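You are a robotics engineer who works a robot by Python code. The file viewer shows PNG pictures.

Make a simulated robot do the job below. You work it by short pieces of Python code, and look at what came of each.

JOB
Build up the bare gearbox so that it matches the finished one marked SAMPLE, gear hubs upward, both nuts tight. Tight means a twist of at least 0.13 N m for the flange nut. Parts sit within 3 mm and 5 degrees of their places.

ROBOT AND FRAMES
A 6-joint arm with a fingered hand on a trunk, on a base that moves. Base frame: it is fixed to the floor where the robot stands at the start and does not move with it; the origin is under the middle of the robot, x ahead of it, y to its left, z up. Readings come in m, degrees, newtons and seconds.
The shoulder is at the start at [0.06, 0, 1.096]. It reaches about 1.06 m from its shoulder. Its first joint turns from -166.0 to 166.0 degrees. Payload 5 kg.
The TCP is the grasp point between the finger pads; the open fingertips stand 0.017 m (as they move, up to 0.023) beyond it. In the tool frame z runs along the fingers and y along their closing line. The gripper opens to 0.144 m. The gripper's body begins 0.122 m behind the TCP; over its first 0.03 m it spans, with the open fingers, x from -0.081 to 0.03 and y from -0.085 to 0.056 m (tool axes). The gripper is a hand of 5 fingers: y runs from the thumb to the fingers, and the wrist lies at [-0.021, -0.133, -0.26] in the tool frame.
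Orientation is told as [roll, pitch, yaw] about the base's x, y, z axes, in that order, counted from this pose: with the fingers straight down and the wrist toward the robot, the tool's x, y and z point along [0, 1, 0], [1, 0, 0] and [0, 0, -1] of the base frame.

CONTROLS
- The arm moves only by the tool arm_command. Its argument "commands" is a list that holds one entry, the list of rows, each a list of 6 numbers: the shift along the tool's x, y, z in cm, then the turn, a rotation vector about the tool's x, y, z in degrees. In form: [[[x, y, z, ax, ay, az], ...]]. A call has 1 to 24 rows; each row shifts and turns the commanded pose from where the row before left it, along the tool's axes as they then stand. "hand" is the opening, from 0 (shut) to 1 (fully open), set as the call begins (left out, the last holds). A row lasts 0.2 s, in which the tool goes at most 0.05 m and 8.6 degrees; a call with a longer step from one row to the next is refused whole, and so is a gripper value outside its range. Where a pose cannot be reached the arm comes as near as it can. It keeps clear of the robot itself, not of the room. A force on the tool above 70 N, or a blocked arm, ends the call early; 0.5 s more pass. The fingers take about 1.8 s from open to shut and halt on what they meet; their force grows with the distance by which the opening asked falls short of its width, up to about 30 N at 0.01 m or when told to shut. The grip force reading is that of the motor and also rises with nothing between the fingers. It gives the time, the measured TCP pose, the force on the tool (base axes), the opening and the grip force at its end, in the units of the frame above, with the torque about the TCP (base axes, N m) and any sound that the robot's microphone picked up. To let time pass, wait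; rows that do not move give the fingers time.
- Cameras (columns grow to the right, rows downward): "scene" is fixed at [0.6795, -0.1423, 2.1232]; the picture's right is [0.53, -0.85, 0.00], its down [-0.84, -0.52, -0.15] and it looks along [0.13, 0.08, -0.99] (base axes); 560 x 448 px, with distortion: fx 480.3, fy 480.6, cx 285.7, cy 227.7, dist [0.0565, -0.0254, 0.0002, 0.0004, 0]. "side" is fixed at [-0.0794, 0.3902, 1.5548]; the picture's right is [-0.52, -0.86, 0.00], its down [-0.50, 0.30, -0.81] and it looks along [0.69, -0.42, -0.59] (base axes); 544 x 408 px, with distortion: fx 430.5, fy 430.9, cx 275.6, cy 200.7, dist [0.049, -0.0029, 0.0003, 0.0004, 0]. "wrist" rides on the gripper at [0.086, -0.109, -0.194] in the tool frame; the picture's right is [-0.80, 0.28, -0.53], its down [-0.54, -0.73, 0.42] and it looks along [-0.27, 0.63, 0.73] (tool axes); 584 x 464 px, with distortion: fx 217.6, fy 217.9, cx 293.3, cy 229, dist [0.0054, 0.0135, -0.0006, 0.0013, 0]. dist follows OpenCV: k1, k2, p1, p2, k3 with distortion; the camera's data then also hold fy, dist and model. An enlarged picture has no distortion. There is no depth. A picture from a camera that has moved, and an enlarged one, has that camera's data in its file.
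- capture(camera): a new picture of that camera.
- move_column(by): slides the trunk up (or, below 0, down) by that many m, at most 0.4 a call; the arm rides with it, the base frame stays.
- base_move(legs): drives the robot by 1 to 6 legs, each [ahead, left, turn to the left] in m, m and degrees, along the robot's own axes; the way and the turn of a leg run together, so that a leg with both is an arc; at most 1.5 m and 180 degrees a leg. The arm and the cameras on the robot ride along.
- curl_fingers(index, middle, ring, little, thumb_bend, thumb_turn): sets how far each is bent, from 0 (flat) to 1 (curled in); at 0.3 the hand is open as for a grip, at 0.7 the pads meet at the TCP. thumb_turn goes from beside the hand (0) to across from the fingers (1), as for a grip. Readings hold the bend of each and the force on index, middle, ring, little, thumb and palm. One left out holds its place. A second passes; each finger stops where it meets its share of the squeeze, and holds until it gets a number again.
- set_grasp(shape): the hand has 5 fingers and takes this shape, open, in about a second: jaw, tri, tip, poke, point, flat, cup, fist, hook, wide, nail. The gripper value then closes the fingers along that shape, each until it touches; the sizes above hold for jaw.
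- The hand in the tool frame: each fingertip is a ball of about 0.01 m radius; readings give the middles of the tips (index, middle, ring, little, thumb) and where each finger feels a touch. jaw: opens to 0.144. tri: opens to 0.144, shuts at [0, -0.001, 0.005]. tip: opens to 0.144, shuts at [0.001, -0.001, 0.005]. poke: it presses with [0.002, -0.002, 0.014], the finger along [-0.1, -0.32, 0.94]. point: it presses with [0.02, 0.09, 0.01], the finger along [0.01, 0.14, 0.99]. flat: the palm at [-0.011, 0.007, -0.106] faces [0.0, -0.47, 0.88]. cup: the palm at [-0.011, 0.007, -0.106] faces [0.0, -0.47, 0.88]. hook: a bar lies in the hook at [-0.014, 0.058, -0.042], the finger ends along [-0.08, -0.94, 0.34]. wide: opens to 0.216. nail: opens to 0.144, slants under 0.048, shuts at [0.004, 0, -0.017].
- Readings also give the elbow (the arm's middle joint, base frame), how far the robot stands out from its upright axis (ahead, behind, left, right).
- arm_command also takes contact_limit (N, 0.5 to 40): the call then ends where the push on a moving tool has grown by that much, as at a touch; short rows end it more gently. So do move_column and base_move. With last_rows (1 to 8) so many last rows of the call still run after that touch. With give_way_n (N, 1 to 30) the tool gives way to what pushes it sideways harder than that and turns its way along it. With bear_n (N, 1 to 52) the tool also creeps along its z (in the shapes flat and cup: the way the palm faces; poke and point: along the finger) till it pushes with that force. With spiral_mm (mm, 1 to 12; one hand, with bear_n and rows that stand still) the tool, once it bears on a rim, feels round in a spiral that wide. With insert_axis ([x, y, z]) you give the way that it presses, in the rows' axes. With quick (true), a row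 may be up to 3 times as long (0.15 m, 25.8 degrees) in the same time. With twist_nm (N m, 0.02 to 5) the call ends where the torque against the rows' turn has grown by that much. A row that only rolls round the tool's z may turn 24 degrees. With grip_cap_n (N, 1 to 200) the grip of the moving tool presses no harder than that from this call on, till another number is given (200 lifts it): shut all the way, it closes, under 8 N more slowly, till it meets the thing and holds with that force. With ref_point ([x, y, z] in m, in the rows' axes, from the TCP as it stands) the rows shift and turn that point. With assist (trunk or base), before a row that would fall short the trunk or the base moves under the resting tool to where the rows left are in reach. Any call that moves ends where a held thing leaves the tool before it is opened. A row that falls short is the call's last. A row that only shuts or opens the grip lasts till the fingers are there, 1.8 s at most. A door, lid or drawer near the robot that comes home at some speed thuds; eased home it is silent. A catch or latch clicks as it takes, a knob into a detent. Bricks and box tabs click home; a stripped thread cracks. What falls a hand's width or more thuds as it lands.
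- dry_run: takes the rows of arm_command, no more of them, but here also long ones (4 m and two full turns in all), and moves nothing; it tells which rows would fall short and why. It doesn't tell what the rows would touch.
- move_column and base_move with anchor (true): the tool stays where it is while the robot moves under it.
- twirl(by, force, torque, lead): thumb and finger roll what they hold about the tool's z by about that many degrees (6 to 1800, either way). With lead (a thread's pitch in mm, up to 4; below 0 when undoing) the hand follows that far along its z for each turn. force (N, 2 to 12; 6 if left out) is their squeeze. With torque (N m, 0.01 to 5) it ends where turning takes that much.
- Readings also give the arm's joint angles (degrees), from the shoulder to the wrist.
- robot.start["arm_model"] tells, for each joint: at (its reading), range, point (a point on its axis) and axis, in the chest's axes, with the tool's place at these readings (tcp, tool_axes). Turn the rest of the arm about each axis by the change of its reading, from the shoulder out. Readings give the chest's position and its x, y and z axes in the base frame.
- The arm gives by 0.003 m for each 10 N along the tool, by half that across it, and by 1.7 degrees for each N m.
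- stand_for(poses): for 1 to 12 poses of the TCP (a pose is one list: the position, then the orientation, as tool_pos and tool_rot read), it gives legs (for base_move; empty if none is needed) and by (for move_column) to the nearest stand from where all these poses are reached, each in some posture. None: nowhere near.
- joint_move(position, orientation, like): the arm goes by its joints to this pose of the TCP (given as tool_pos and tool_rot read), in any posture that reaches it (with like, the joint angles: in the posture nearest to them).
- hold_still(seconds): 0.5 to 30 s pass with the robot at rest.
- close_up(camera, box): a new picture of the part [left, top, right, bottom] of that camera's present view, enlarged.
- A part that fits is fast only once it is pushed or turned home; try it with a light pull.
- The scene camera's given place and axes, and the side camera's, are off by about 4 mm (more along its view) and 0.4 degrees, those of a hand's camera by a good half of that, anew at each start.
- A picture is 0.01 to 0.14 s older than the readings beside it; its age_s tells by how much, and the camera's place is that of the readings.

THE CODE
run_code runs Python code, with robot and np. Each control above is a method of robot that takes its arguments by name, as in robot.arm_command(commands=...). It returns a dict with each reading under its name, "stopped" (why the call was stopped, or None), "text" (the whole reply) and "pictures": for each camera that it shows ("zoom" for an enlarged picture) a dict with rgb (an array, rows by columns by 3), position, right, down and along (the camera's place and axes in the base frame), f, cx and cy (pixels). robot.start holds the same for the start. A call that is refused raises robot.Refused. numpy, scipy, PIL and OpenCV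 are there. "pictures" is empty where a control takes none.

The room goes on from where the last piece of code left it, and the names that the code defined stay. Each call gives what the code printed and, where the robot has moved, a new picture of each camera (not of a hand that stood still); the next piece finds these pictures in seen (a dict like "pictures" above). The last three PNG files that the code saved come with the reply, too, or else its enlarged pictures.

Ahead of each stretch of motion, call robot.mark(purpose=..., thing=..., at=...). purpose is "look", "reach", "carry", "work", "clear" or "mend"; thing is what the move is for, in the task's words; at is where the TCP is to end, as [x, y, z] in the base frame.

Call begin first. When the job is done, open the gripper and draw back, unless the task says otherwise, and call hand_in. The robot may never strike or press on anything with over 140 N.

Request:
begin()

```text
The code runs in /workdir/runs/start0.
clock: 0.0
tool_pos: [0.3615, -0.3546, 1.1582]
tool_rot: [0.0, 0.1, 0.0]
ft_force: [-0.9, -0.4, -0.2]
moment: [0.01, 0.01, 0.01]
gripper_width: 0.1437
gripper_force: 0.0
shape: jaw
bend: [0.3, 0.3, 0.3, 0.3, 0.3, 0.97]
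finger forces: [0.0, 0.1, 0.1, 0.0, 0.0, 0.0]
fingertips: [[0.0088, 0.0802, 0.0053], [-0.0153, 0.0822, 0.0055], [-0.0389, 0.0833, 0.0], [-0.0609, 0.0801, -0.0265], [-0.0005, -0.0823, 0.0036]]
joint angles: [65.8, -6.2, 0.0, 106.3, 13.8, 79.8, -99.1]
elbow: [0.0595, -0.0021, 1.4532]
trunk travel left (down, up): [-0.505, 0.085]
robot x, y, heading: [-0.0025, 0.0022, -0.1]
stands out: [0.47, 0.319, 0.319, 0.443]
chest position: [-0.0005, -0.0014, 1.0952]
chest axes: [[1.0, 0.0, -0.0001], [0.0, 1.0, 0.0004], [0.0001, -0.0004, 1.0]]
at 0 s; pictures: scene, wrist, side
```

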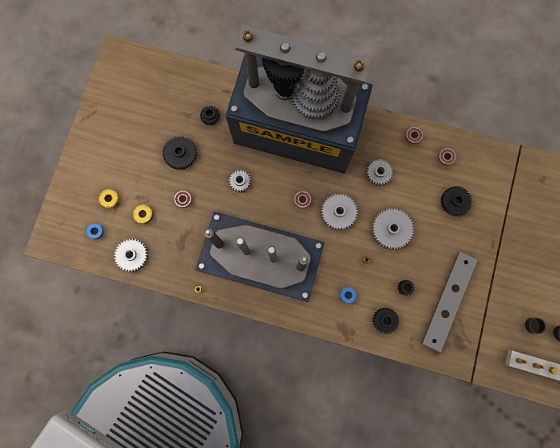

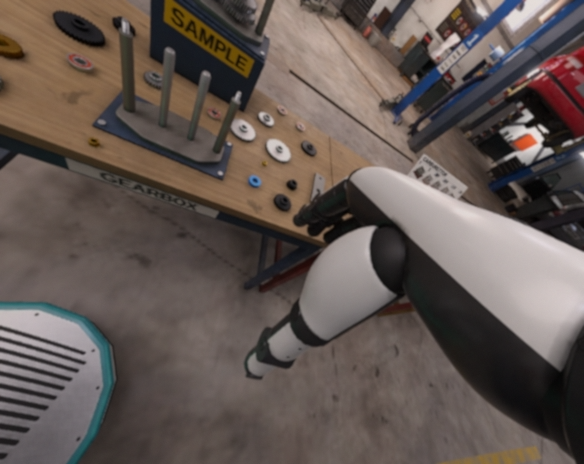

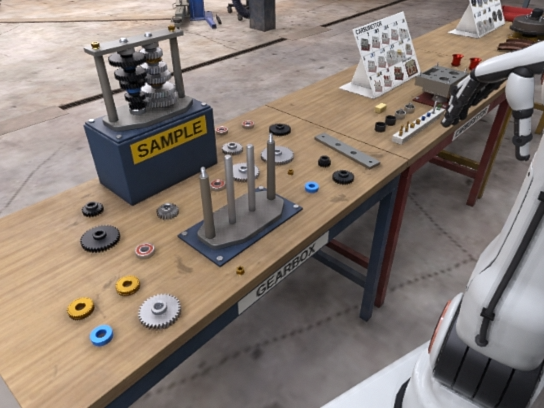

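```python
import pprint
from PIL import Image
print(robot.start.keys())
pprint.pprint(robot.start['arm_model'])
for k,v in robot.start['pictures'].items():
    print(k,{a:(b if a!='rgb' else b.shape) for a,b in v.items()})
r=robot.close_up(camera='side',box=[75,20,205,140])
print(r['text'])
z=r['pictures']['zoom']
print({a:(b if a!='rgb' else b.shape) for a,b in z.items()})
r=robot.close_up(camera='scene',box=[230,20,380,140])
```

```text
dict_keys(['stopped', 'text', 'clock', 'tool_pos', 'tool_rot', 'ft_force', 'moment', 'gripper_width', 'gripper_force', 'shape', 'bend', 'finger forces', 'fingertips', 'joint angles', 'elbow', 'trunk travel left (down, up)', 'robot x, y, heading', 'stands out', 'chest position', 'chest axes', 'pictures', 'arm_model'])
{'at': [65.76, -6.15, 0.0, 106.26, 13.77, 79.77, -99.08],
 'axis': [[0.0001, -0.0004, -1.0],
          [0.9119, 0.4105, -0.0001],
          [0.0, 0.0, 0.0],
          [0.9119, 0.4105, -0.0001],
          [0.4042, -0.8978, -0.1749],
          [0.9839, -0.1366, 0.1153],
          [0.6019, -0.0004, -0.7986]],
 'point': [[0.0599, 0.0004, -0.1714],
           [0.0599, 0.0005, 0.0003],
           [0.0552, 0.0109, 0.1058],
           [0.0602, -0.0003, 0.3561],
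           [0.1161, -0.1244, 0.3717],
           [0.2289, -0.3749, 0.3229],
           [0.271, -0.3749, 0.267]],
 'range': [[-164.0, 164.0],
           [-84.0, 118.0],
           [0.0, 0.0],
           [2.0, 147.0],
           [-164.0, 164.0],
           [-164.0, 164.0],
           [-172.0, 172.0]],
 'slides': [False, False, False, False, False, False, False],
 'tcp': [0.3622, -0.3537, 0.0627],
 'tool_axes': [[0.0001, 1.0, -0.0004],
               [1.0, -0.0001, 0.0001],
               [0.0001, -0.0004, -1.0]]}
scene {'position': array([ 0.6795, -0.1423,  2.1232]), 'right': array([ 0.5294, -0.8484,  0.    ]), 'down': array([-0.8385, -0.5233, -0.1519]), 'along': array([ 0.1288,  0.0804, -0.9884]), 'f': 480.3, 'cx': 285.7, 'cy': 227.7, 'fy': 480.6, 'dist': array([ 0.0565, -0.0254,  0.0002,  0.0004,  0.    ]), 'model': 'radial', 'age_s': 0.029, 'rgb': (448, 560, 3)}
wrist {'position': array([ 0.2549, -0.2671,  1.3534]), 'right': array([ 0.2835, -0.7964,  0.5343]), 'down': array([-0.7258, -0.5423, -0.4232]), 'along': array([ 0.6268, -0.2678, -0.7317]), 'f': 217.6, 'cx': 293.3, 'cy': 229.0, 'fy': 217.9, 'dist': array([ 0.0054,  0.0135, -0.0006,  0.0013,  0.    ]), 'model': 'radial', 'age_s': 0.033, 'rgb': (464, 584, 3)}
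side {'position': array([-0.0794,  0.3902,  1.5548]), 'right': array([-0.5179, -0.8554,  0.    ]), 'down': array([-0.5015,  0.3036, -0.8101]), 'along': array([ 0.693 , -0.4196, -0.5862]), 'f': 430.5, 'cx': 275.6, 'cy': 200.7, 'fy': 430.9, 'dist': array([ 0.049 , -0.0029,  0.0003,  0.0004,  0.    ]), 'model': 'radial', 'age_s': 0.028, 'rgb': (408, 544, 3)}
3.45 times; it has an f, cx and cy of its own
{'position': array([-0.0794,  0.3902,  1.5548]), 'right': array([-0.5179, -0.8554,  0.    ]), 'down': array([-0.5015,  0.3036, -0.8101]), 'along': array([ 0.693 , -0.4196, -0.5862]), 'f': 1483.3, 'cx': 734.5, 'cy': 616.4, 'age_s': 0.028, 'rgb': (410, 544, 3)}
at 0 s; pictures: 002_zoom.png, 003_zoom.png
```

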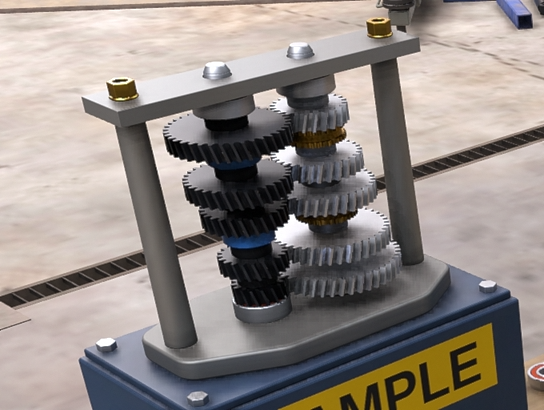

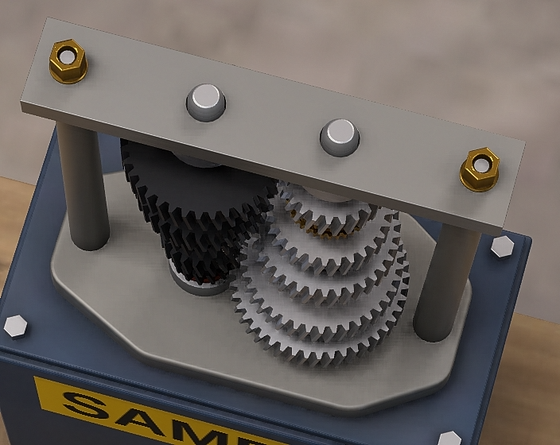

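```python
import cv2
def zoom(cam,box,name=None,scale=1):
    r=robot.close_up(camera=cam,box=box)
    z=r['pictures']['zoom']
    if name:
        im=Image.fromarray(z['rgb'])
        if scale!=1: im=im.resize((int(im.width*scale),int(im.height*scale)),Image.LANCZOS)
        im.save(name)
    return z
Z={}
Z['s1']=zoom('side',[100,30,190,98],'a.png',2)
Z['s2']=zoom('side',[100,58,190,126],'b.png',2)
Z['s3']=zoom('scene',[255,45,348,120],'c.png',2)
```

```text
at 0 s; pictures: a.png, b.png, c.png
```

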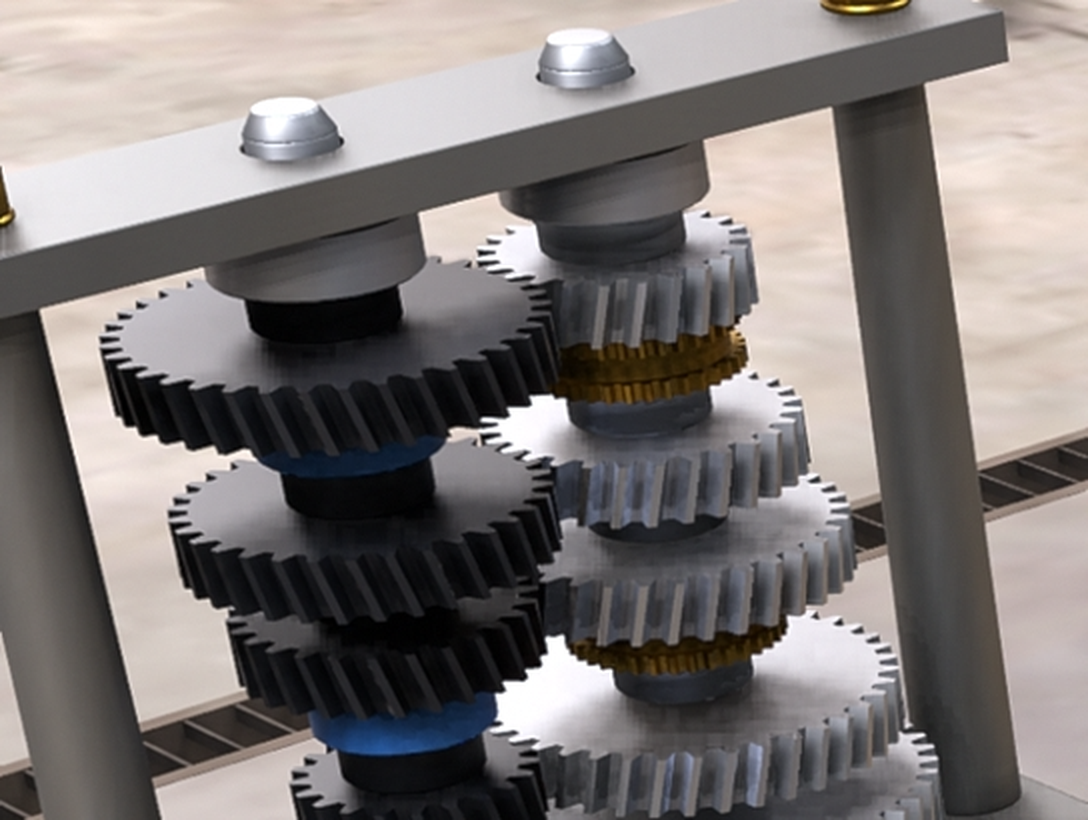

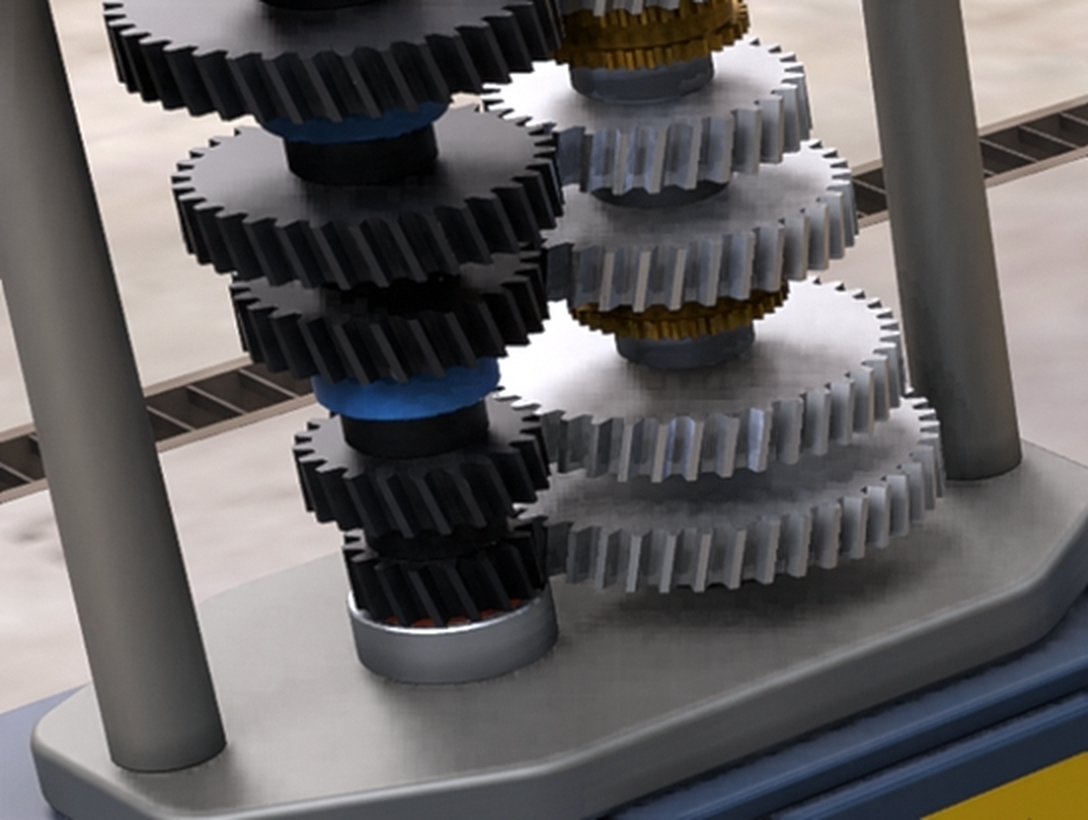

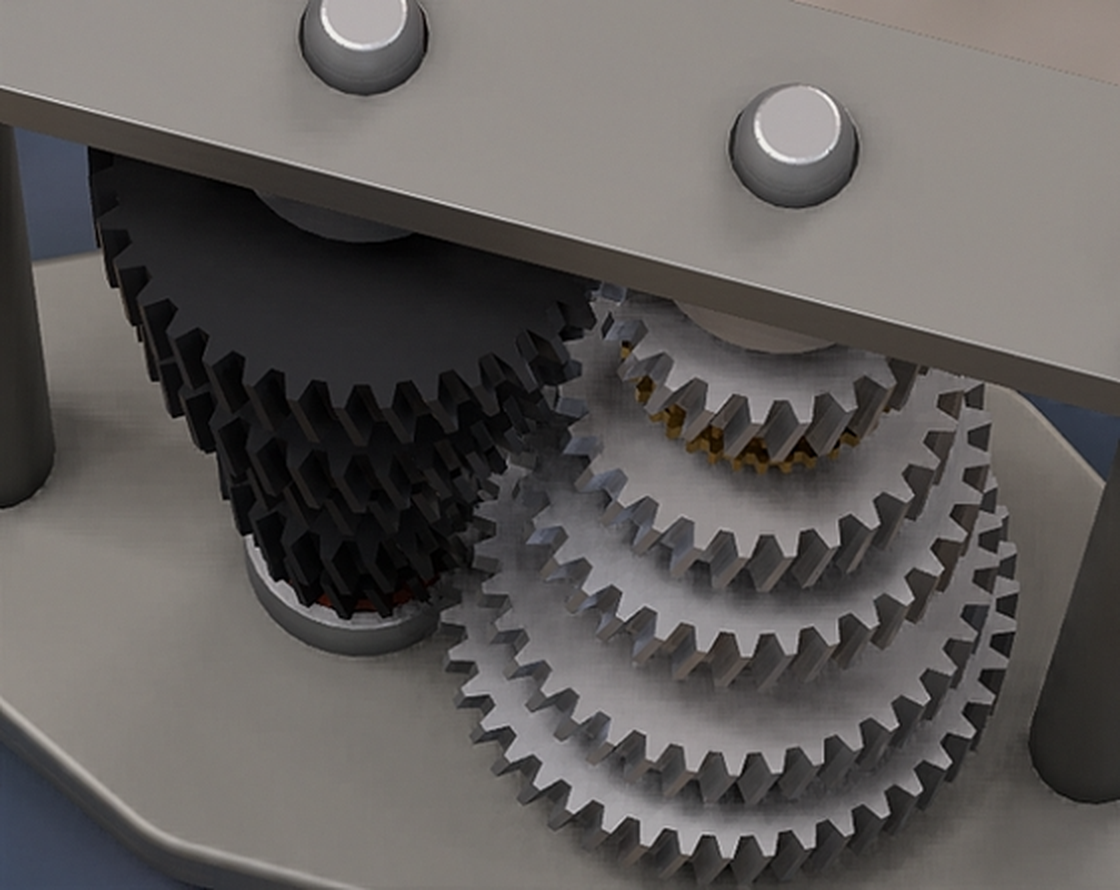

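```python
Z['p1']=zoom('scene',[70,130,260,282],'a.png',2)
Z['p2']=zoom('scene',[285,110,485,270],'b.png',2)
Z['p3']=zoom('scene',[320,230,490,366],'c.png',2)
```

```text
at 0 s; pictures: a.png, b.png, c.png
```

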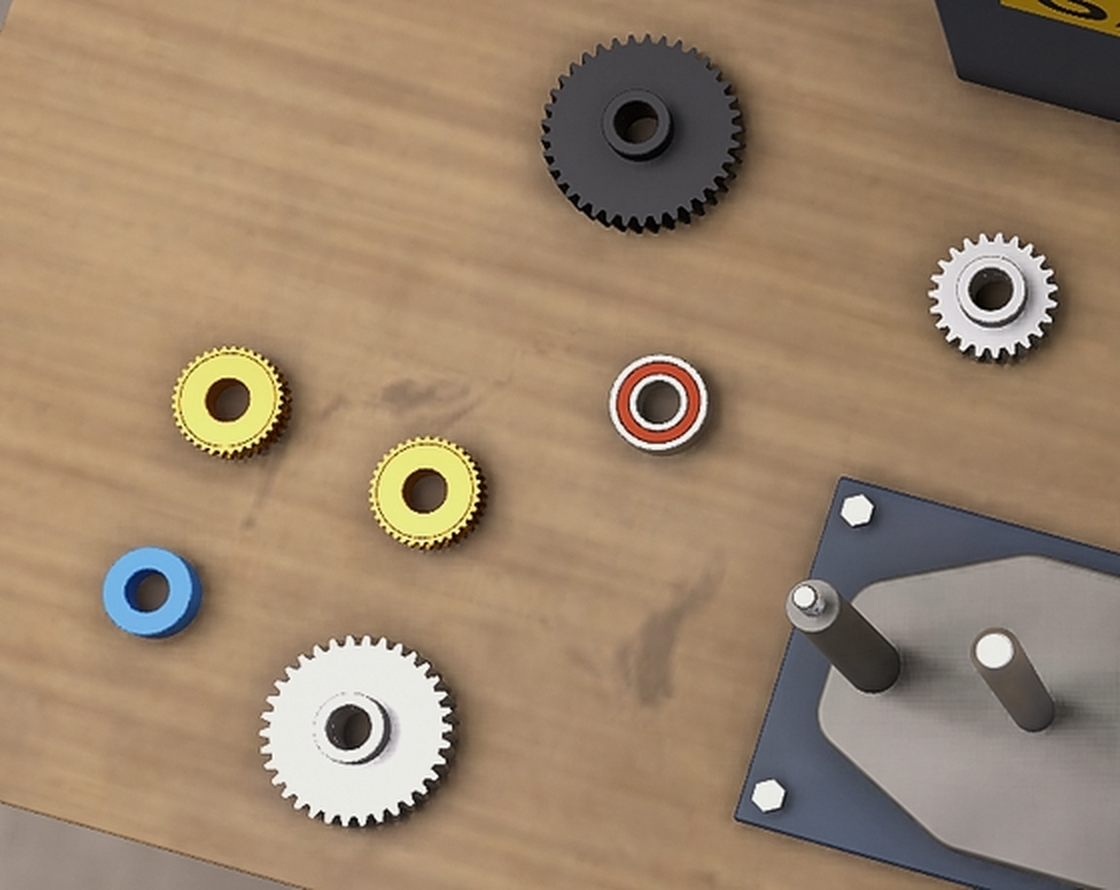

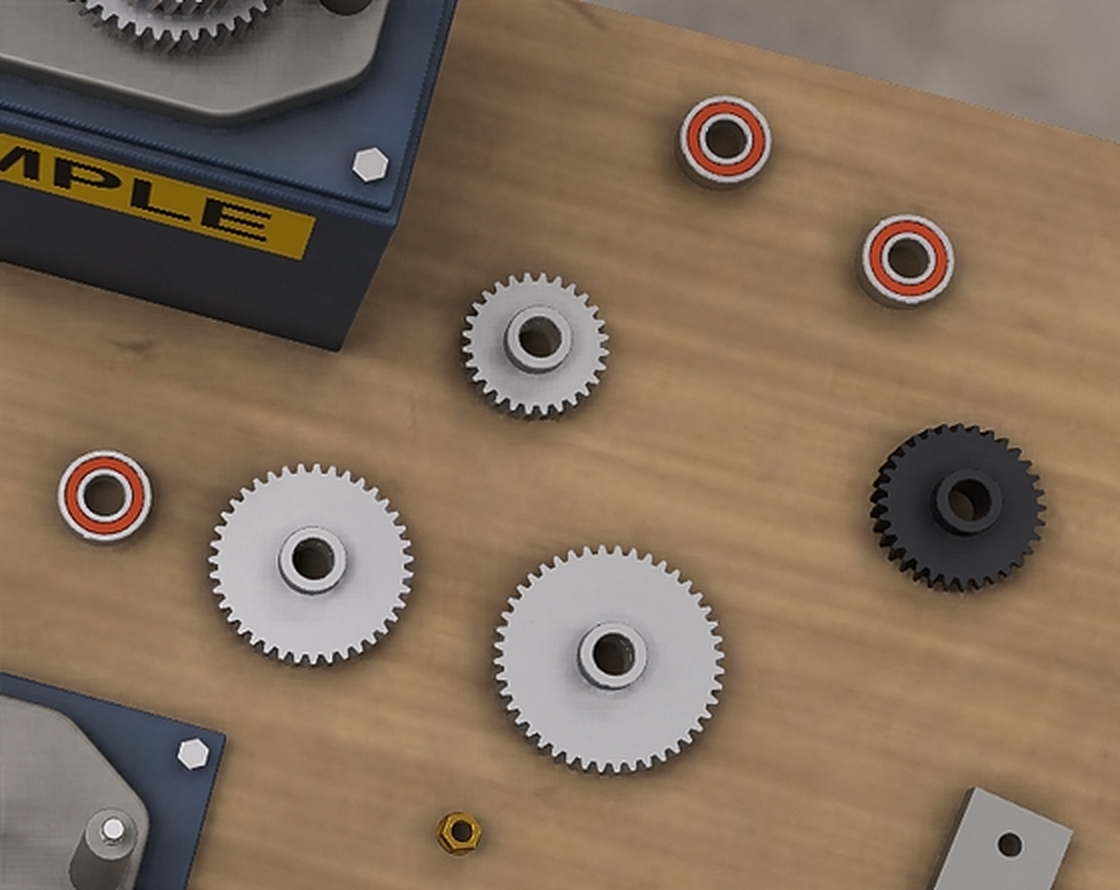

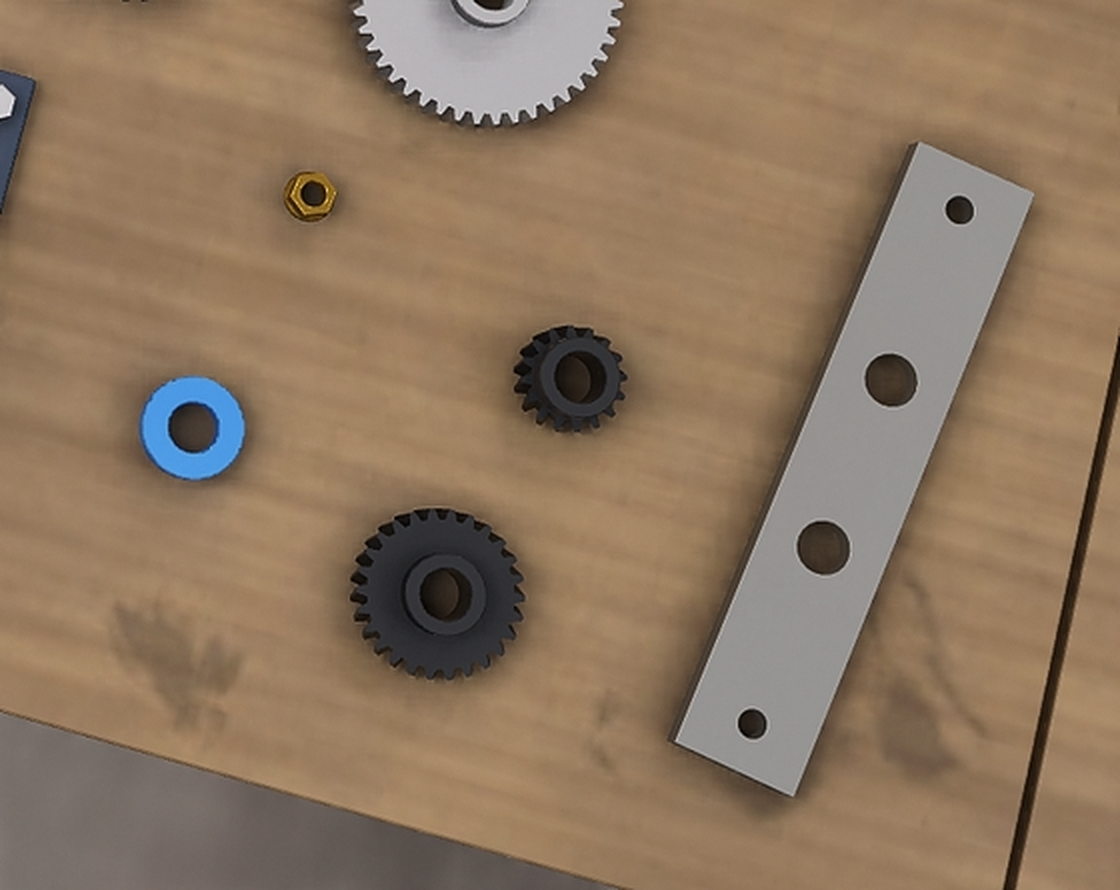

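```python
Z['q1']=zoom('side',[165,120,315,280],'a.png',2)
Z['q2']=zoom('side',[55,190,195,355],'b.png',2)
Z['q3']=zoom('side',[205,105,385,205],'c.png',2)
```

```text
at 0 s; pictures: a.png, b.png, c.png
```

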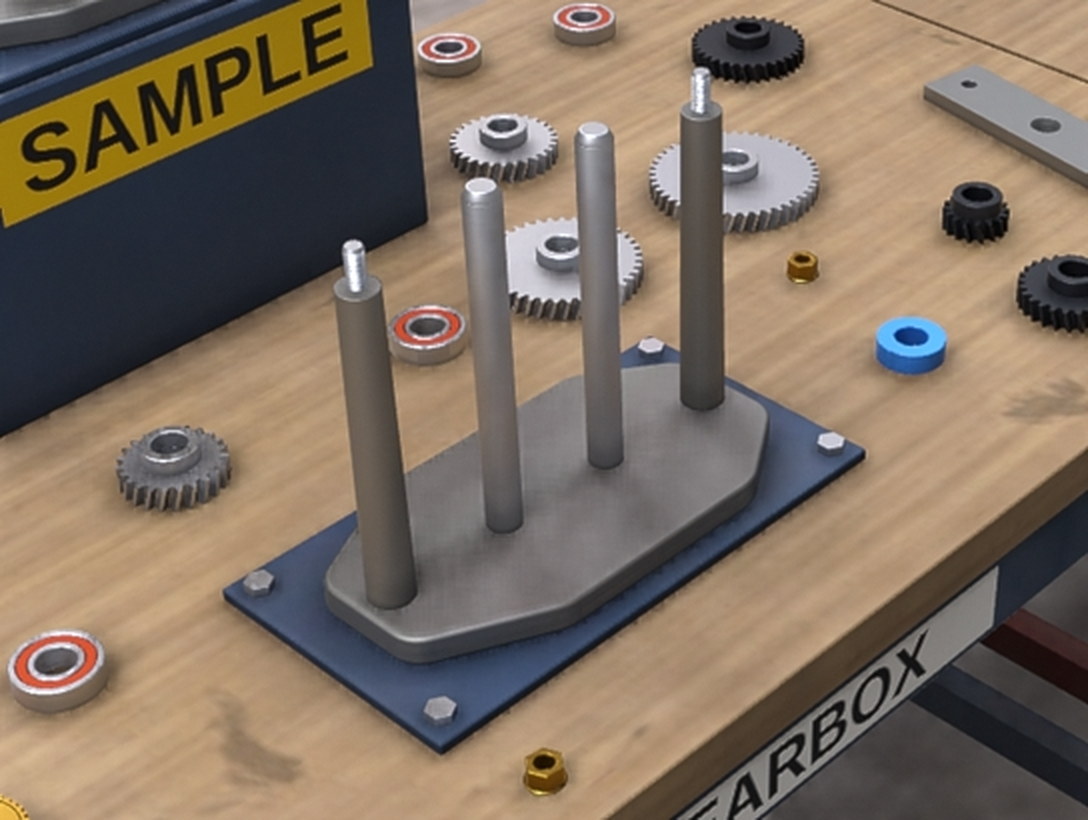

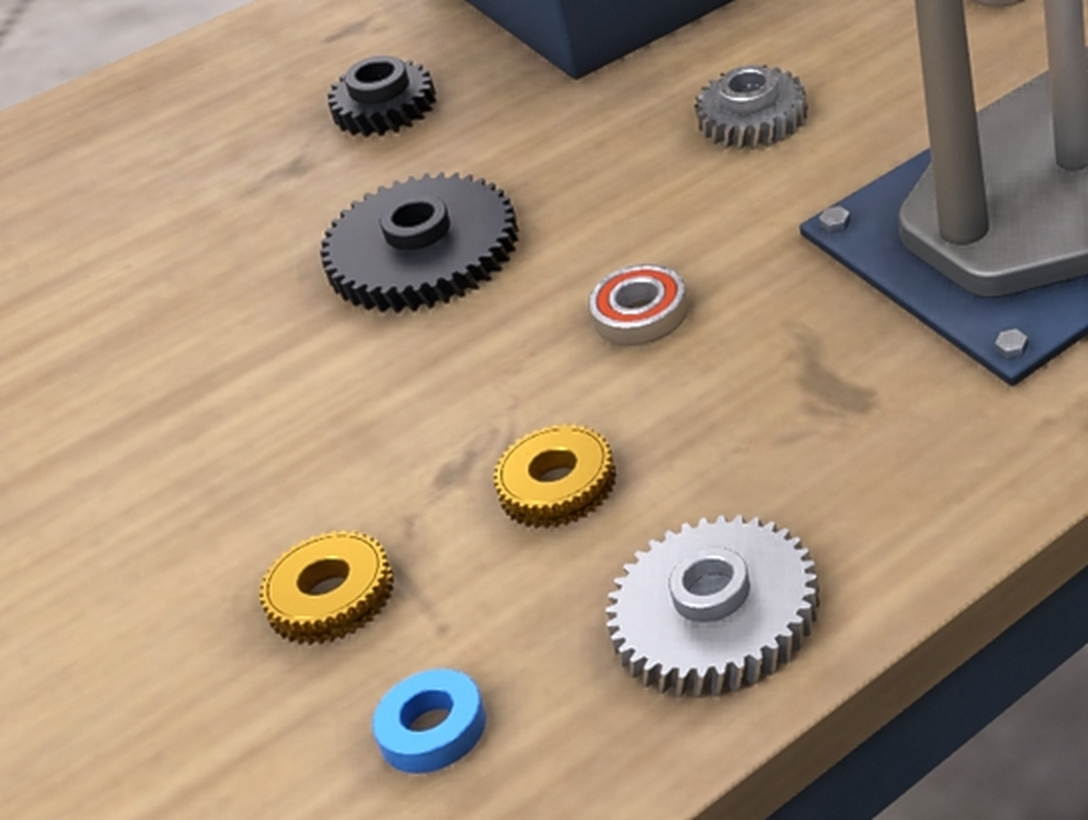

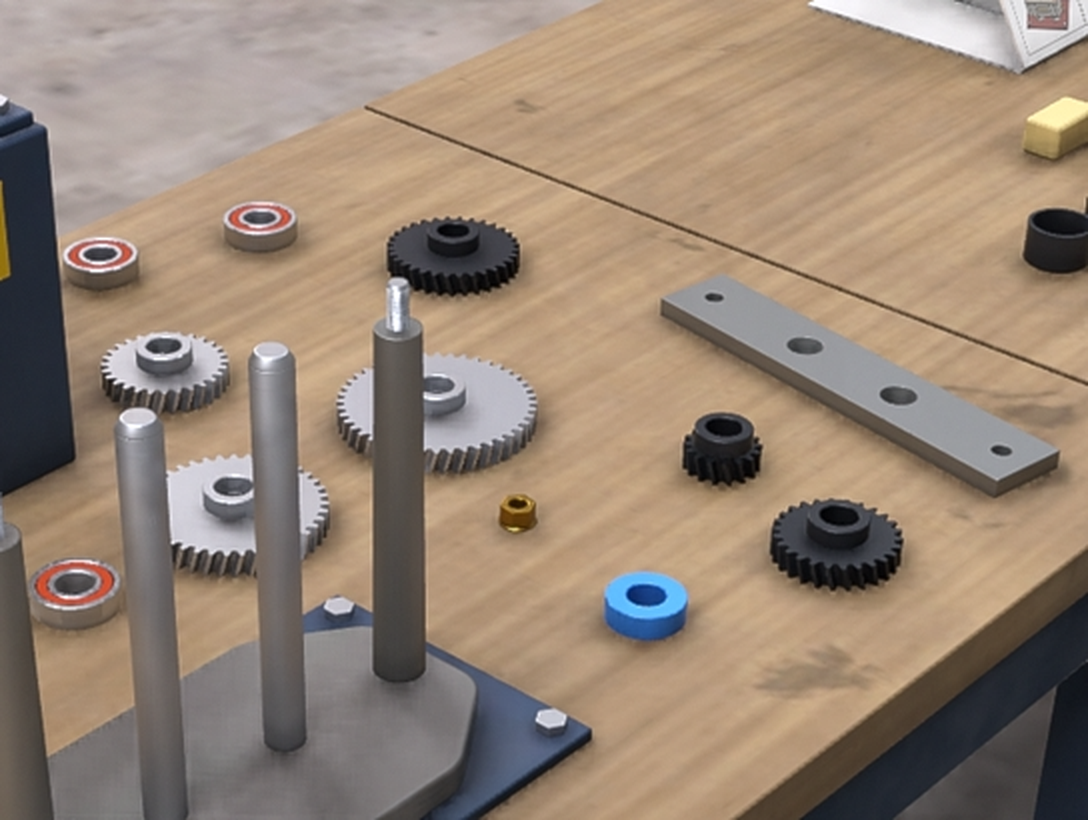

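```python
from scipy.optimize import least_squares
from scipy.spatial.transform import Rotation as Rot
from scipy import ndimage
np.set_printoptions(precision=4,suppress=True,linewidth=150)
def camR(c):
    R=np.array([c['right'],c['down'],c['along']],float)
    u,s,vt=np.linalg.svd(R); return u@vt
def proj(c,P):
    P=np.atleast_2d(P); q=(P-np.array(c['position']))@camR(c).T
    x=q[:,0]/q[:,2]; y=q[:,1]/q[:,2]
    if 'dist' in c:
        k1,k2,p1,p2,k3=c['dist']; r2=x*x+y*y; g=1+k1*r2+k2*r2**2+k3*r2**3
        x,y=x*g+2*p1*x*y+p2*(r2+2*x*x), y*g+p1*(r2+2*y*y)+2*p2*x*y
    return np.c_[c['f']*x+c['cx'],c.get('fy',c['f'])*y+c['cy']]
def ray(c,uv):
    x=(uv[0]-c['cx'])/c['f']; y=(uv[1]-c['cy'])/c.get('fy',c['f'])
    if 'dist' in c:
        x,y=cv2.undistortPoints(np.array([[[x,y]]],float),np.eye(3),np.array(c['dist'],float))[0,0]
    d=camR(c).T@np.array([x,y,1.]); return np.array(c['position'],float),d/np.linalg.norm(d)
def onz(c,uv,z):
    o,d=ray(c,uv); return o+d*(z-o[2])/d[2]
def tri(obs):
    A=np.zeros((3,3));b=np.zeros(3);rs=[ray(c,uv) for c,uv in obs]
    for o,d in rs:
        M=np.eye(3)-np.outer(d,d);A+=M;b+=M@o
    P=np.linalg.solve(A,b)
    return P,[np.linalg.norm(np.cross(P-o,d)) for o,d in rs]
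h=lambda u,v:((u+.5)/2-.5,(v+.5)/2-.5)
pts={
'B1':[('p1',659,402),('q2',637,294)],
'B2':[('p2',104,495),('q1',428,327)],
'B3':[('p2',726,139),('q3',100,255)],
'B4':[('p2',908,259),('q3',260,218)],
'Y1':[('p1',228,400),('q2',324,576)],
'Y2':[('p1',425,490),('q2',553,465)],
'U1':[('p1',148,590),('q2',427,710)],
'U2':[('p3',193,427),('q3',645,595)],
'S3':[('p1',348,727),('q2',708,574)],
'K5':[('p1',635,122),('q2',413,214)],
'S1':[('p1',991,289),('q2',746,80)],
'S2':[('p2',539,337),('q3',164,347)],
'S4':[('p2',313,559),('q3',233,487)],
'S5':[('p2',613,653),('q3',436,386)],
'K4':[('p2',968,499),('q3',453,231)],
'K1':[('p3',580,376),('q3',723,426)],
'K3':[('p3',445,593),('q3',838,516)],
'N2':[('p3',313,193),('q3',518,504)],
'postL':[('p1',804,597),('q1',352,245)],
'shL':[('p1',994,650),('q1',479,186)],
'postR':[('p2',113,829),('q1',701,72)],
'h1':[('p3',960,209),('q3',714,297)],
'h2':[('p3',891,379),('q3',804,345)],
'h3':[('p3',823,547),('q3',898,395)],
'h4':[('p3',752,723),('q3',1001,450)],
}
P0={}
for k,v in pts.items():
    P,e=tri([(Z[a],h(u,w)) for a,u,w in v]); P0[k]=P
    print(k,P,np.array(e)*1000)
```

```text
B1 [0.769  0.2506 0.829 ] [4.8512 4.8512]
B2 [ 0.9433 -0.0286  0.8273] [5.5078 5.5078]
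B3 [ 1.2656 -0.197   0.8282] [7.049 7.049]
B4 [ 1.2591 -0.305   0.8291] [7.0951 7.0951]
Y1 [0.6622 0.4214 0.83  ] [3.9815 3.9815]
Y2 [0.676  0.3191 0.8294] [4.1947 4.1947]
U1 [0.5689 0.4005 0.8301] [3.6104 3.6104]
U2 [ 0.7868 -0.269   0.8276] [6.5994 6.5994]
S3 [0.567  0.2818 0.842 ] [4.0287 4.0287]
K5 [0.8742 0.3321 0.8404] [4.9046 4.9046]
S1 [0.8957 0.1462 0.8407] [5.778 5.778]
S2 [ 1.123  -0.1694  0.8386] [6.1986 6.1986]
S4 [ 0.9684 -0.1323  0.8383] [6.0682 6.0682]
S5 [ 1.0059 -0.2796  0.8379] [6.1399 6.1399]
K4 [ 1.1635 -0.3882  0.8394] [6.4555 6.4555]
K1 [ 0.886  -0.3896  0.8392] [6.6857 6.6857]
K3 [ 0.783 -0.387  0.838] [6.6241 6.6241]
N2 [ 0.8945 -0.2625  0.8256] [6.1735 6.1735]
postL [0.7201 0.0953 1.0408] [3.976 3.976]
shL [0.7421 0.0221 1.0382] [4.245 4.245]
postR [ 0.7846 -0.1231  1.0401] [4.3955 4.3955]
h1 [ 1.0297 -0.4904  0.8264] [6.9146 6.9146]
h2 [ 0.9542 -0.4998  0.8264] [7.0578 7.0578]
h3 [ 0.8808 -0.5093  0.8262] [6.9806 6.9806]
h4 [ 0.8052 -0.5191  0.8258] [7.0144 7.0144]
at 0 s; pictures: none, as the robot has not moved
```

```python
Z['h1']=zoom('side',[400,20,544,180],'a.png',2)
Z['w1']=zoom('wrist',[50,0,350,240],'b.png',2)
Z['p4']=zoom('scene',[170,190,340,326],'c.png',2)
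print([m for m in dir(robot) if not m.startswith('_')])
```

```text
['Refused', 'start']
at 0 s; pictures: a.png, b.png, c.png
```

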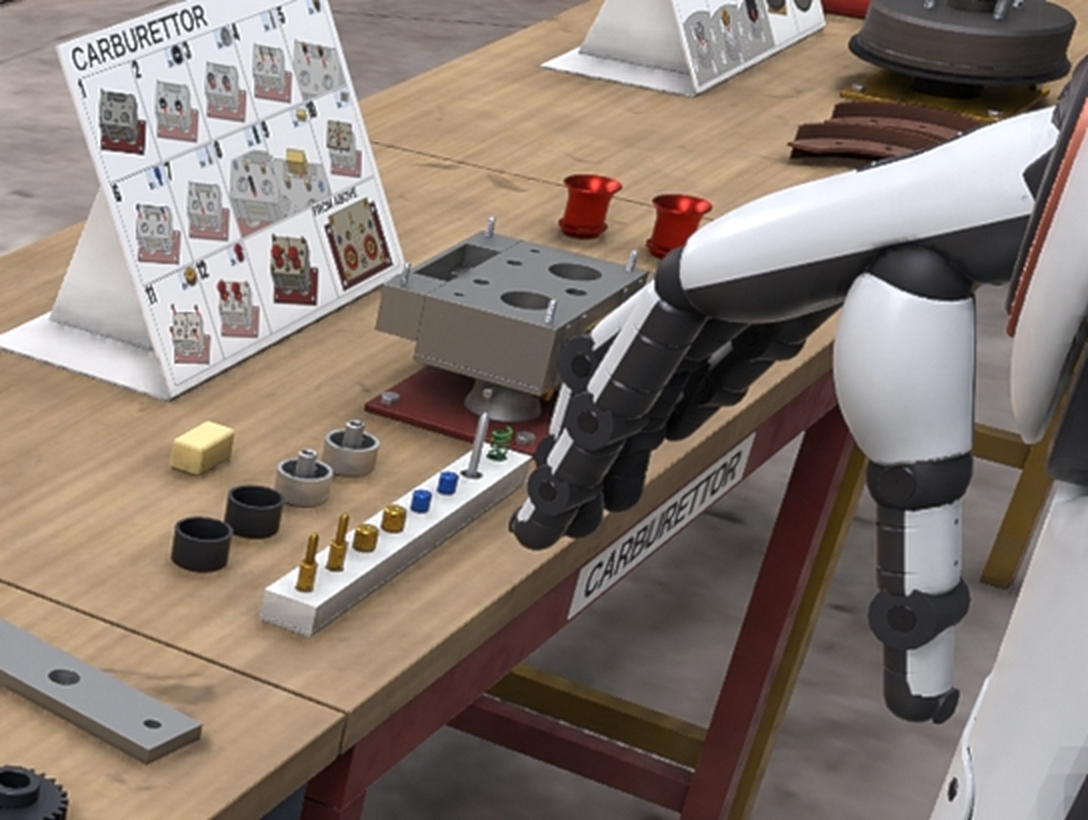

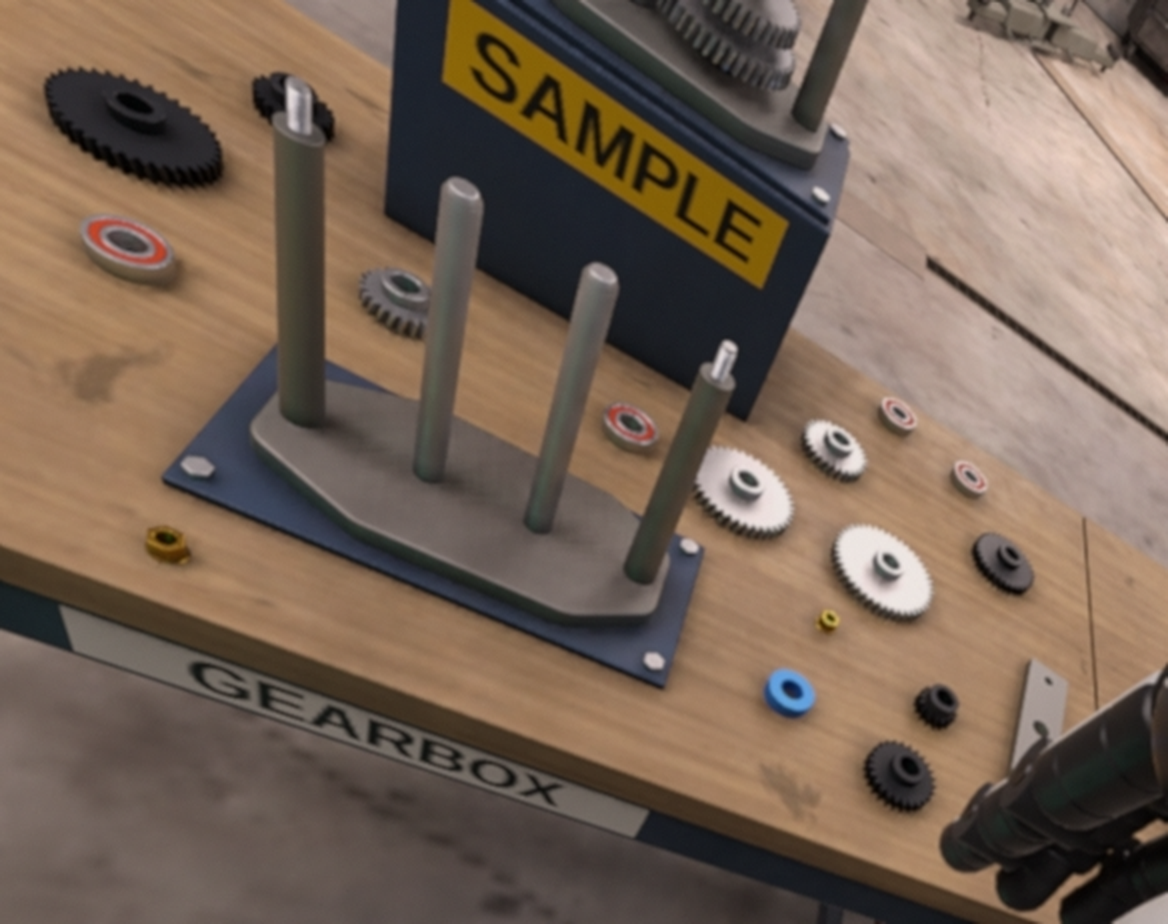

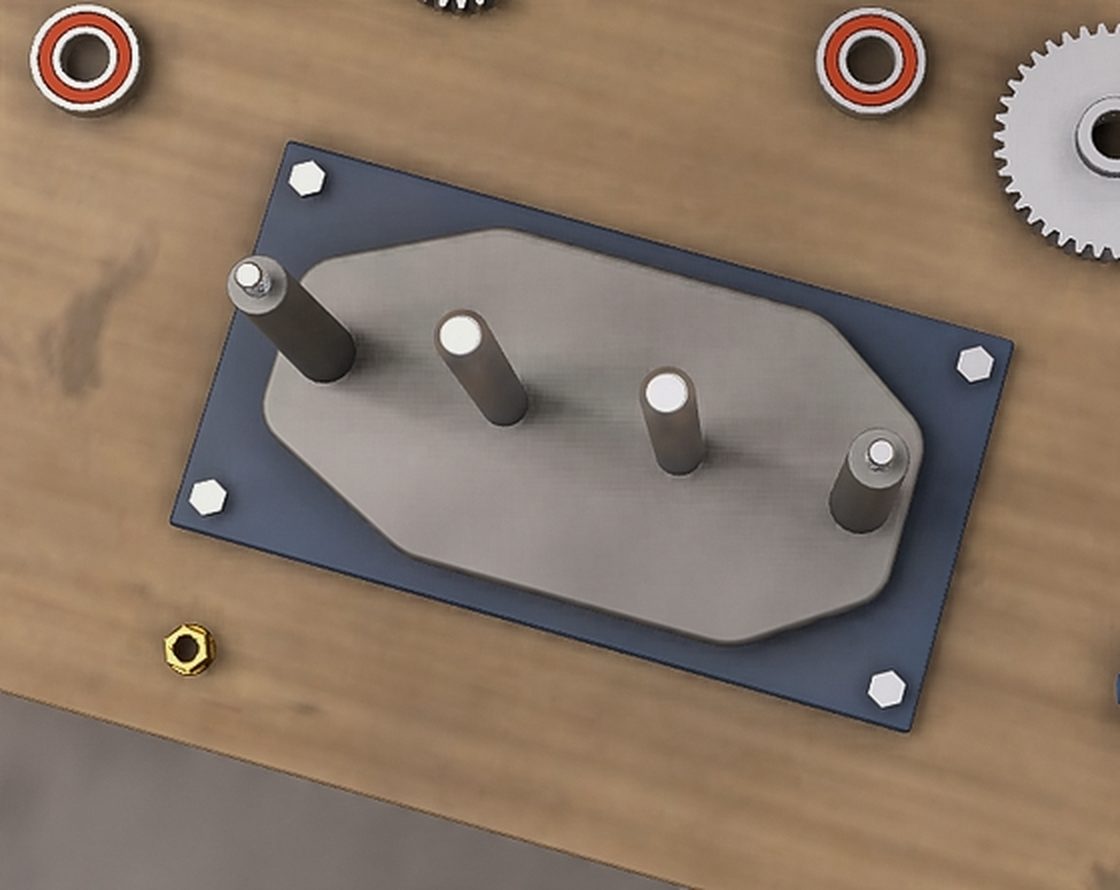

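```python
pts['N1']=[('p4',186,649),('q1',544,763),('w1',165,537)]
pts['shR']=[('p4',666,392),('q1',592,129),('w1',599,272)]
pts['bo1']=[('p4',307,178),('q1',258,580)]
pts['bo2']=[('p4',208,497),('q1',439,708),('w1',197,465)]
pts['bo3']=[('p4',975,363),('q1',650,344),('w1',690,545)]
pts['bo4']=[('p4',886,688),('q1',830,440),('w1',654,660)]
W={'B1':(127,243),'B2':(630,424),'B3':(899,413),'B4':(970,477),'K5':(132,104),'S1':(402,283),'S2':(840,440),'S4':(747,481),'S5':(889,563),'K4':(1010,555),'K1':(941,698),'K3':(908,767),'U2':(791,689),'N2':(829,619),'postL':(296,84),'shL':(459,187),'postR':(729,347),'h1':(1048,680)}
for k,v in W.items(): pts[k].append(('w1',)+v)
camof={k:('scene' if k[0]=='p' else 'side' if k[0]=='q' else 'wrist') for k in Z}
def corr(c,d):
    c=dict(c); R=camR(c)@Rot.from_rotvec(d[3:6]).as_matrix().T
    c['right'],c['down'],c['along']=R; c['position']=np.array(c['position'])+d[:3]; return c
names=list(pts)
groups=[['B1','B2','B3','B4'],['S1','S2','S3','S4','S5','K1','K3','K4','K5'],['Y1','Y2','U1','U2'],['bo1','bo2','bo3','bo4'],['h1','h2','h3','h4'],['postL','postR'],['shL','shR'],['N1','N2']]
cams=['scene','side','wrist']
def res(x):
    D={c:x[6*i:6*i+6] for i,c in enumerate(cams)}; P=dict(zip(names,x[18:].reshape(-1,3)))
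    r=[]
    cc={a:corr(Z[a],D[camof[a]]) for a in ['p1','p2','p3','p4','q1','q2','q3','w1']}
    for k in names:
        for a,u,v in pts[k]: r+=list((proj(cc[a],P[k])[0]-h(u,v))/0.6)
    for g in groups:
        zz=np.array([P[k][2] for k in g]); r+=list((zz-zz.mean())/0.0002)
    for c in cams:
        s=0.6 if c=='wrist' else 1
        r+=list(D[c][:3]/(0.003*s))+list(D[c][3:]/np.radians(0.3*s))
    return np.array(r)
x0=np.r_[np.zeros(18),np.array([tri([(Z[a],h(u,w)) for a,u,w in pts[k]])[0] for k in names]).ravel()]
s=least_squares(res,x0,x_scale=0.001)
print(np.sqrt(np.mean(s.fun**2)))
D={c:s.x[6*i:6*i+6] for i,c in enumerate(cams)}
for c in cams: print(c,D[c][:3]*1000,np.degrees(D[c][3:]))
P1=dict(zip(names,s.x[18:].reshape(-1,3)))
cov=np.linalg.inv(s.jac.T@s.jac); sd=np.sqrt(np.diag(cov))[18:].reshape(-1,3)
for k,e in zip(names,sd): print(k,P1[k],e*1000)
```

```text
0.5087646173711141
scene [ 0.1264  1.0728 -1.4455] [ 0.0445 -0.6399  0.2259]
side [0.0534 1.3835 0.0973] [-0.1827  0.2449  0.0358]
wrist [-0.0647 -0.8843  0.4853] [ 0.0532 -0.1328 -0.0906]
B1 [0.7811 0.2522 0.8157] [2.7993 2.2923 3.1683]
B2 [ 0.9573 -0.0295  0.8157] [3.2449 2.2138 3.1741]
B3 [ 1.2848 -0.1993  0.8157] [4.4648 2.7529 3.1821]
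B4 [ 1.2789 -0.309   0.8157] [4.4679 2.8597 3.1818]
Y1 [0.6732 0.425  0.8158] [2.7147 2.5537 3.1072]
Y2 [0.6872 0.3213 0.8158] [2.6601 2.3302 3.1057]
U1 [0.5789 0.4034 0.8158] [2.494  2.4322 3.1082]
U2 [ 0.7994 -0.2729  0.8159] [2.8041 2.1594 3.1013]
S3 [0.5775 0.2832 0.8273] [2.3627 2.165  3.0717]
K5 [0.8872 0.3353 0.8272] [3.1506 2.5665 3.0765]
S1 [0.9091 0.1476 0.8273] [3.1162 2.2739 3.0738]
S2 [ 1.1393 -0.1715  0.8272] [3.8748 2.4992 3.0778]
S4 [ 0.9824 -0.1343  0.8272] [3.315  2.2535 3.0738]
S5 [ 1.0205 -0.283   0.8272] [3.4731 2.4362 3.0748]
K4 [ 1.1812 -0.393   0.8272] [4.0977 2.8304 3.0784]
K1 [ 0.8997 -0.3944  0.8272] [3.1156 2.4575 3.0717]
K3 [ 0.7954 -0.3919  0.8272] [2.8117 2.3424 3.0692]
N2 [ 0.9082 -0.266   0.8141] [3.1132 2.2611 3.0657]
postL [0.7299 0.0953 1.0325] [2.3397 1.9168 2.3548]
shL [0.7518 0.0219 1.0306] [2.3726 1.878  2.3579]
postR [ 0.7952 -0.1248  1.0325] [2.48   1.9046 2.3561]
h1 [ 1.0456 -0.4962  0.815 ] [3.6861 2.8486 3.1508]
h2 [ 0.969  -0.5059  0.815 ] [3.4301 2.7784 3.1511]
h3 [ 0.8946 -0.5154  0.815 ] [3.2037 2.7172 3.1498]
h4 [ 0.818  -0.5252  0.815 ] [2.9909 2.6637 3.1485]
N1 [0.5971 0.078  0.8141] [2.2766 1.879  3.0583]
shR [ 0.7732 -0.05    1.0306] [2.4113 1.8686 2.3583]
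bo1 [0.7875 0.1444 0.8163] [2.7798 2.1345 3.0472]
bo2 [0.6539 0.1048 0.8163] [2.4069 1.9514 3.0427]
bo3 [ 0.871  -0.1348  0.8164] [2.9652 2.1072 3.0474]
bo4 [ 0.737  -0.1743  0.8164] [2.5938 1.9797 3.0452]
at 0 s; pictures: none, as the robot has not moved
```

```python
C0={k:{a:b for a,b in v.items() if a!='rgb'} for k,v in robot.start['pictures'].items()}
def cc(name,z=None): 
    return corr(z if z is not None else C0[name],D[name])
P1['K2']=onz(cc('scene'),(209.5,114),0.8272)
def zoom_at(cam,P,mag=6,c=None):
    c=c or cc(cam); W_,H_={'scene':(560,448),'side':(544,408),'wrist':(584,464)}[cam]
    u,v=proj(c,P)[0]; w,hh=W_/mag,H_/mag
    l=int(round(np.clip(u-w/2,0,W_-w))); t=int(round(np.clip(v-hh/2,0,H_-hh)))
    return zoom(cam,[l,t,int(l+w),int(t+hh)])
def rect(z,c,P,half=0.06,n=360):
    g=np.linspace(half,-half,n); X,Y=np.meshgrid(g,g,indexing='ij')
    Q=np.c_[P[0]+X.ravel(),P[1]+Y.ravel(),np.full(n*n,P[2])]
    uv=proj(c,Q).astype(np.float32).reshape(n,n,2)
    return cv2.remap(z['rgb'],uv[...,0],uv[...,1],cv2.INTER_CUBIC)
ZP={}
for k in P1:
    for cam in ['scene','side']:
        ZP[k,cam]=zoom_at(cam,P1[k])
def sheet(ims,cols,name):
    hh,w=ims[0].shape[:2]; rows=-(-len(ims)//cols); S=np.zeros((rows*hh,cols*w,3),np.uint8)
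    for i,im in enumerate(ims): S[i//cols*hh:(i//cols+1)*hh,i%cols*w:(i%cols+1)*w]=im
    Image.fromarray(S).save(name)
def lab(im,t):
    im=np.ascontiguousarray(im); cv2.putText(im,t,(4,18),0,0.6,(0,255,0),2); return im
ks=['K1','K2','K3','K4','K5','S1','S2','S3','S4','S5','B1','Y1','U1','N1','N2']
sheet([lab(rect(ZP[k,'scene'],cc('scene',ZP[k,'scene']),P1[k]-[0,0,0.01*(k[0] in 'KS')],n=300),k) for k in ks],5,'a.png')
sheet([lab(rect(ZP[k,'side'],cc('side',ZP[k,'side']),P1[k],n=300),k) for k in ks],5,'b.png')
```

```text
at 0 s; pictures: a.png, b.png
```

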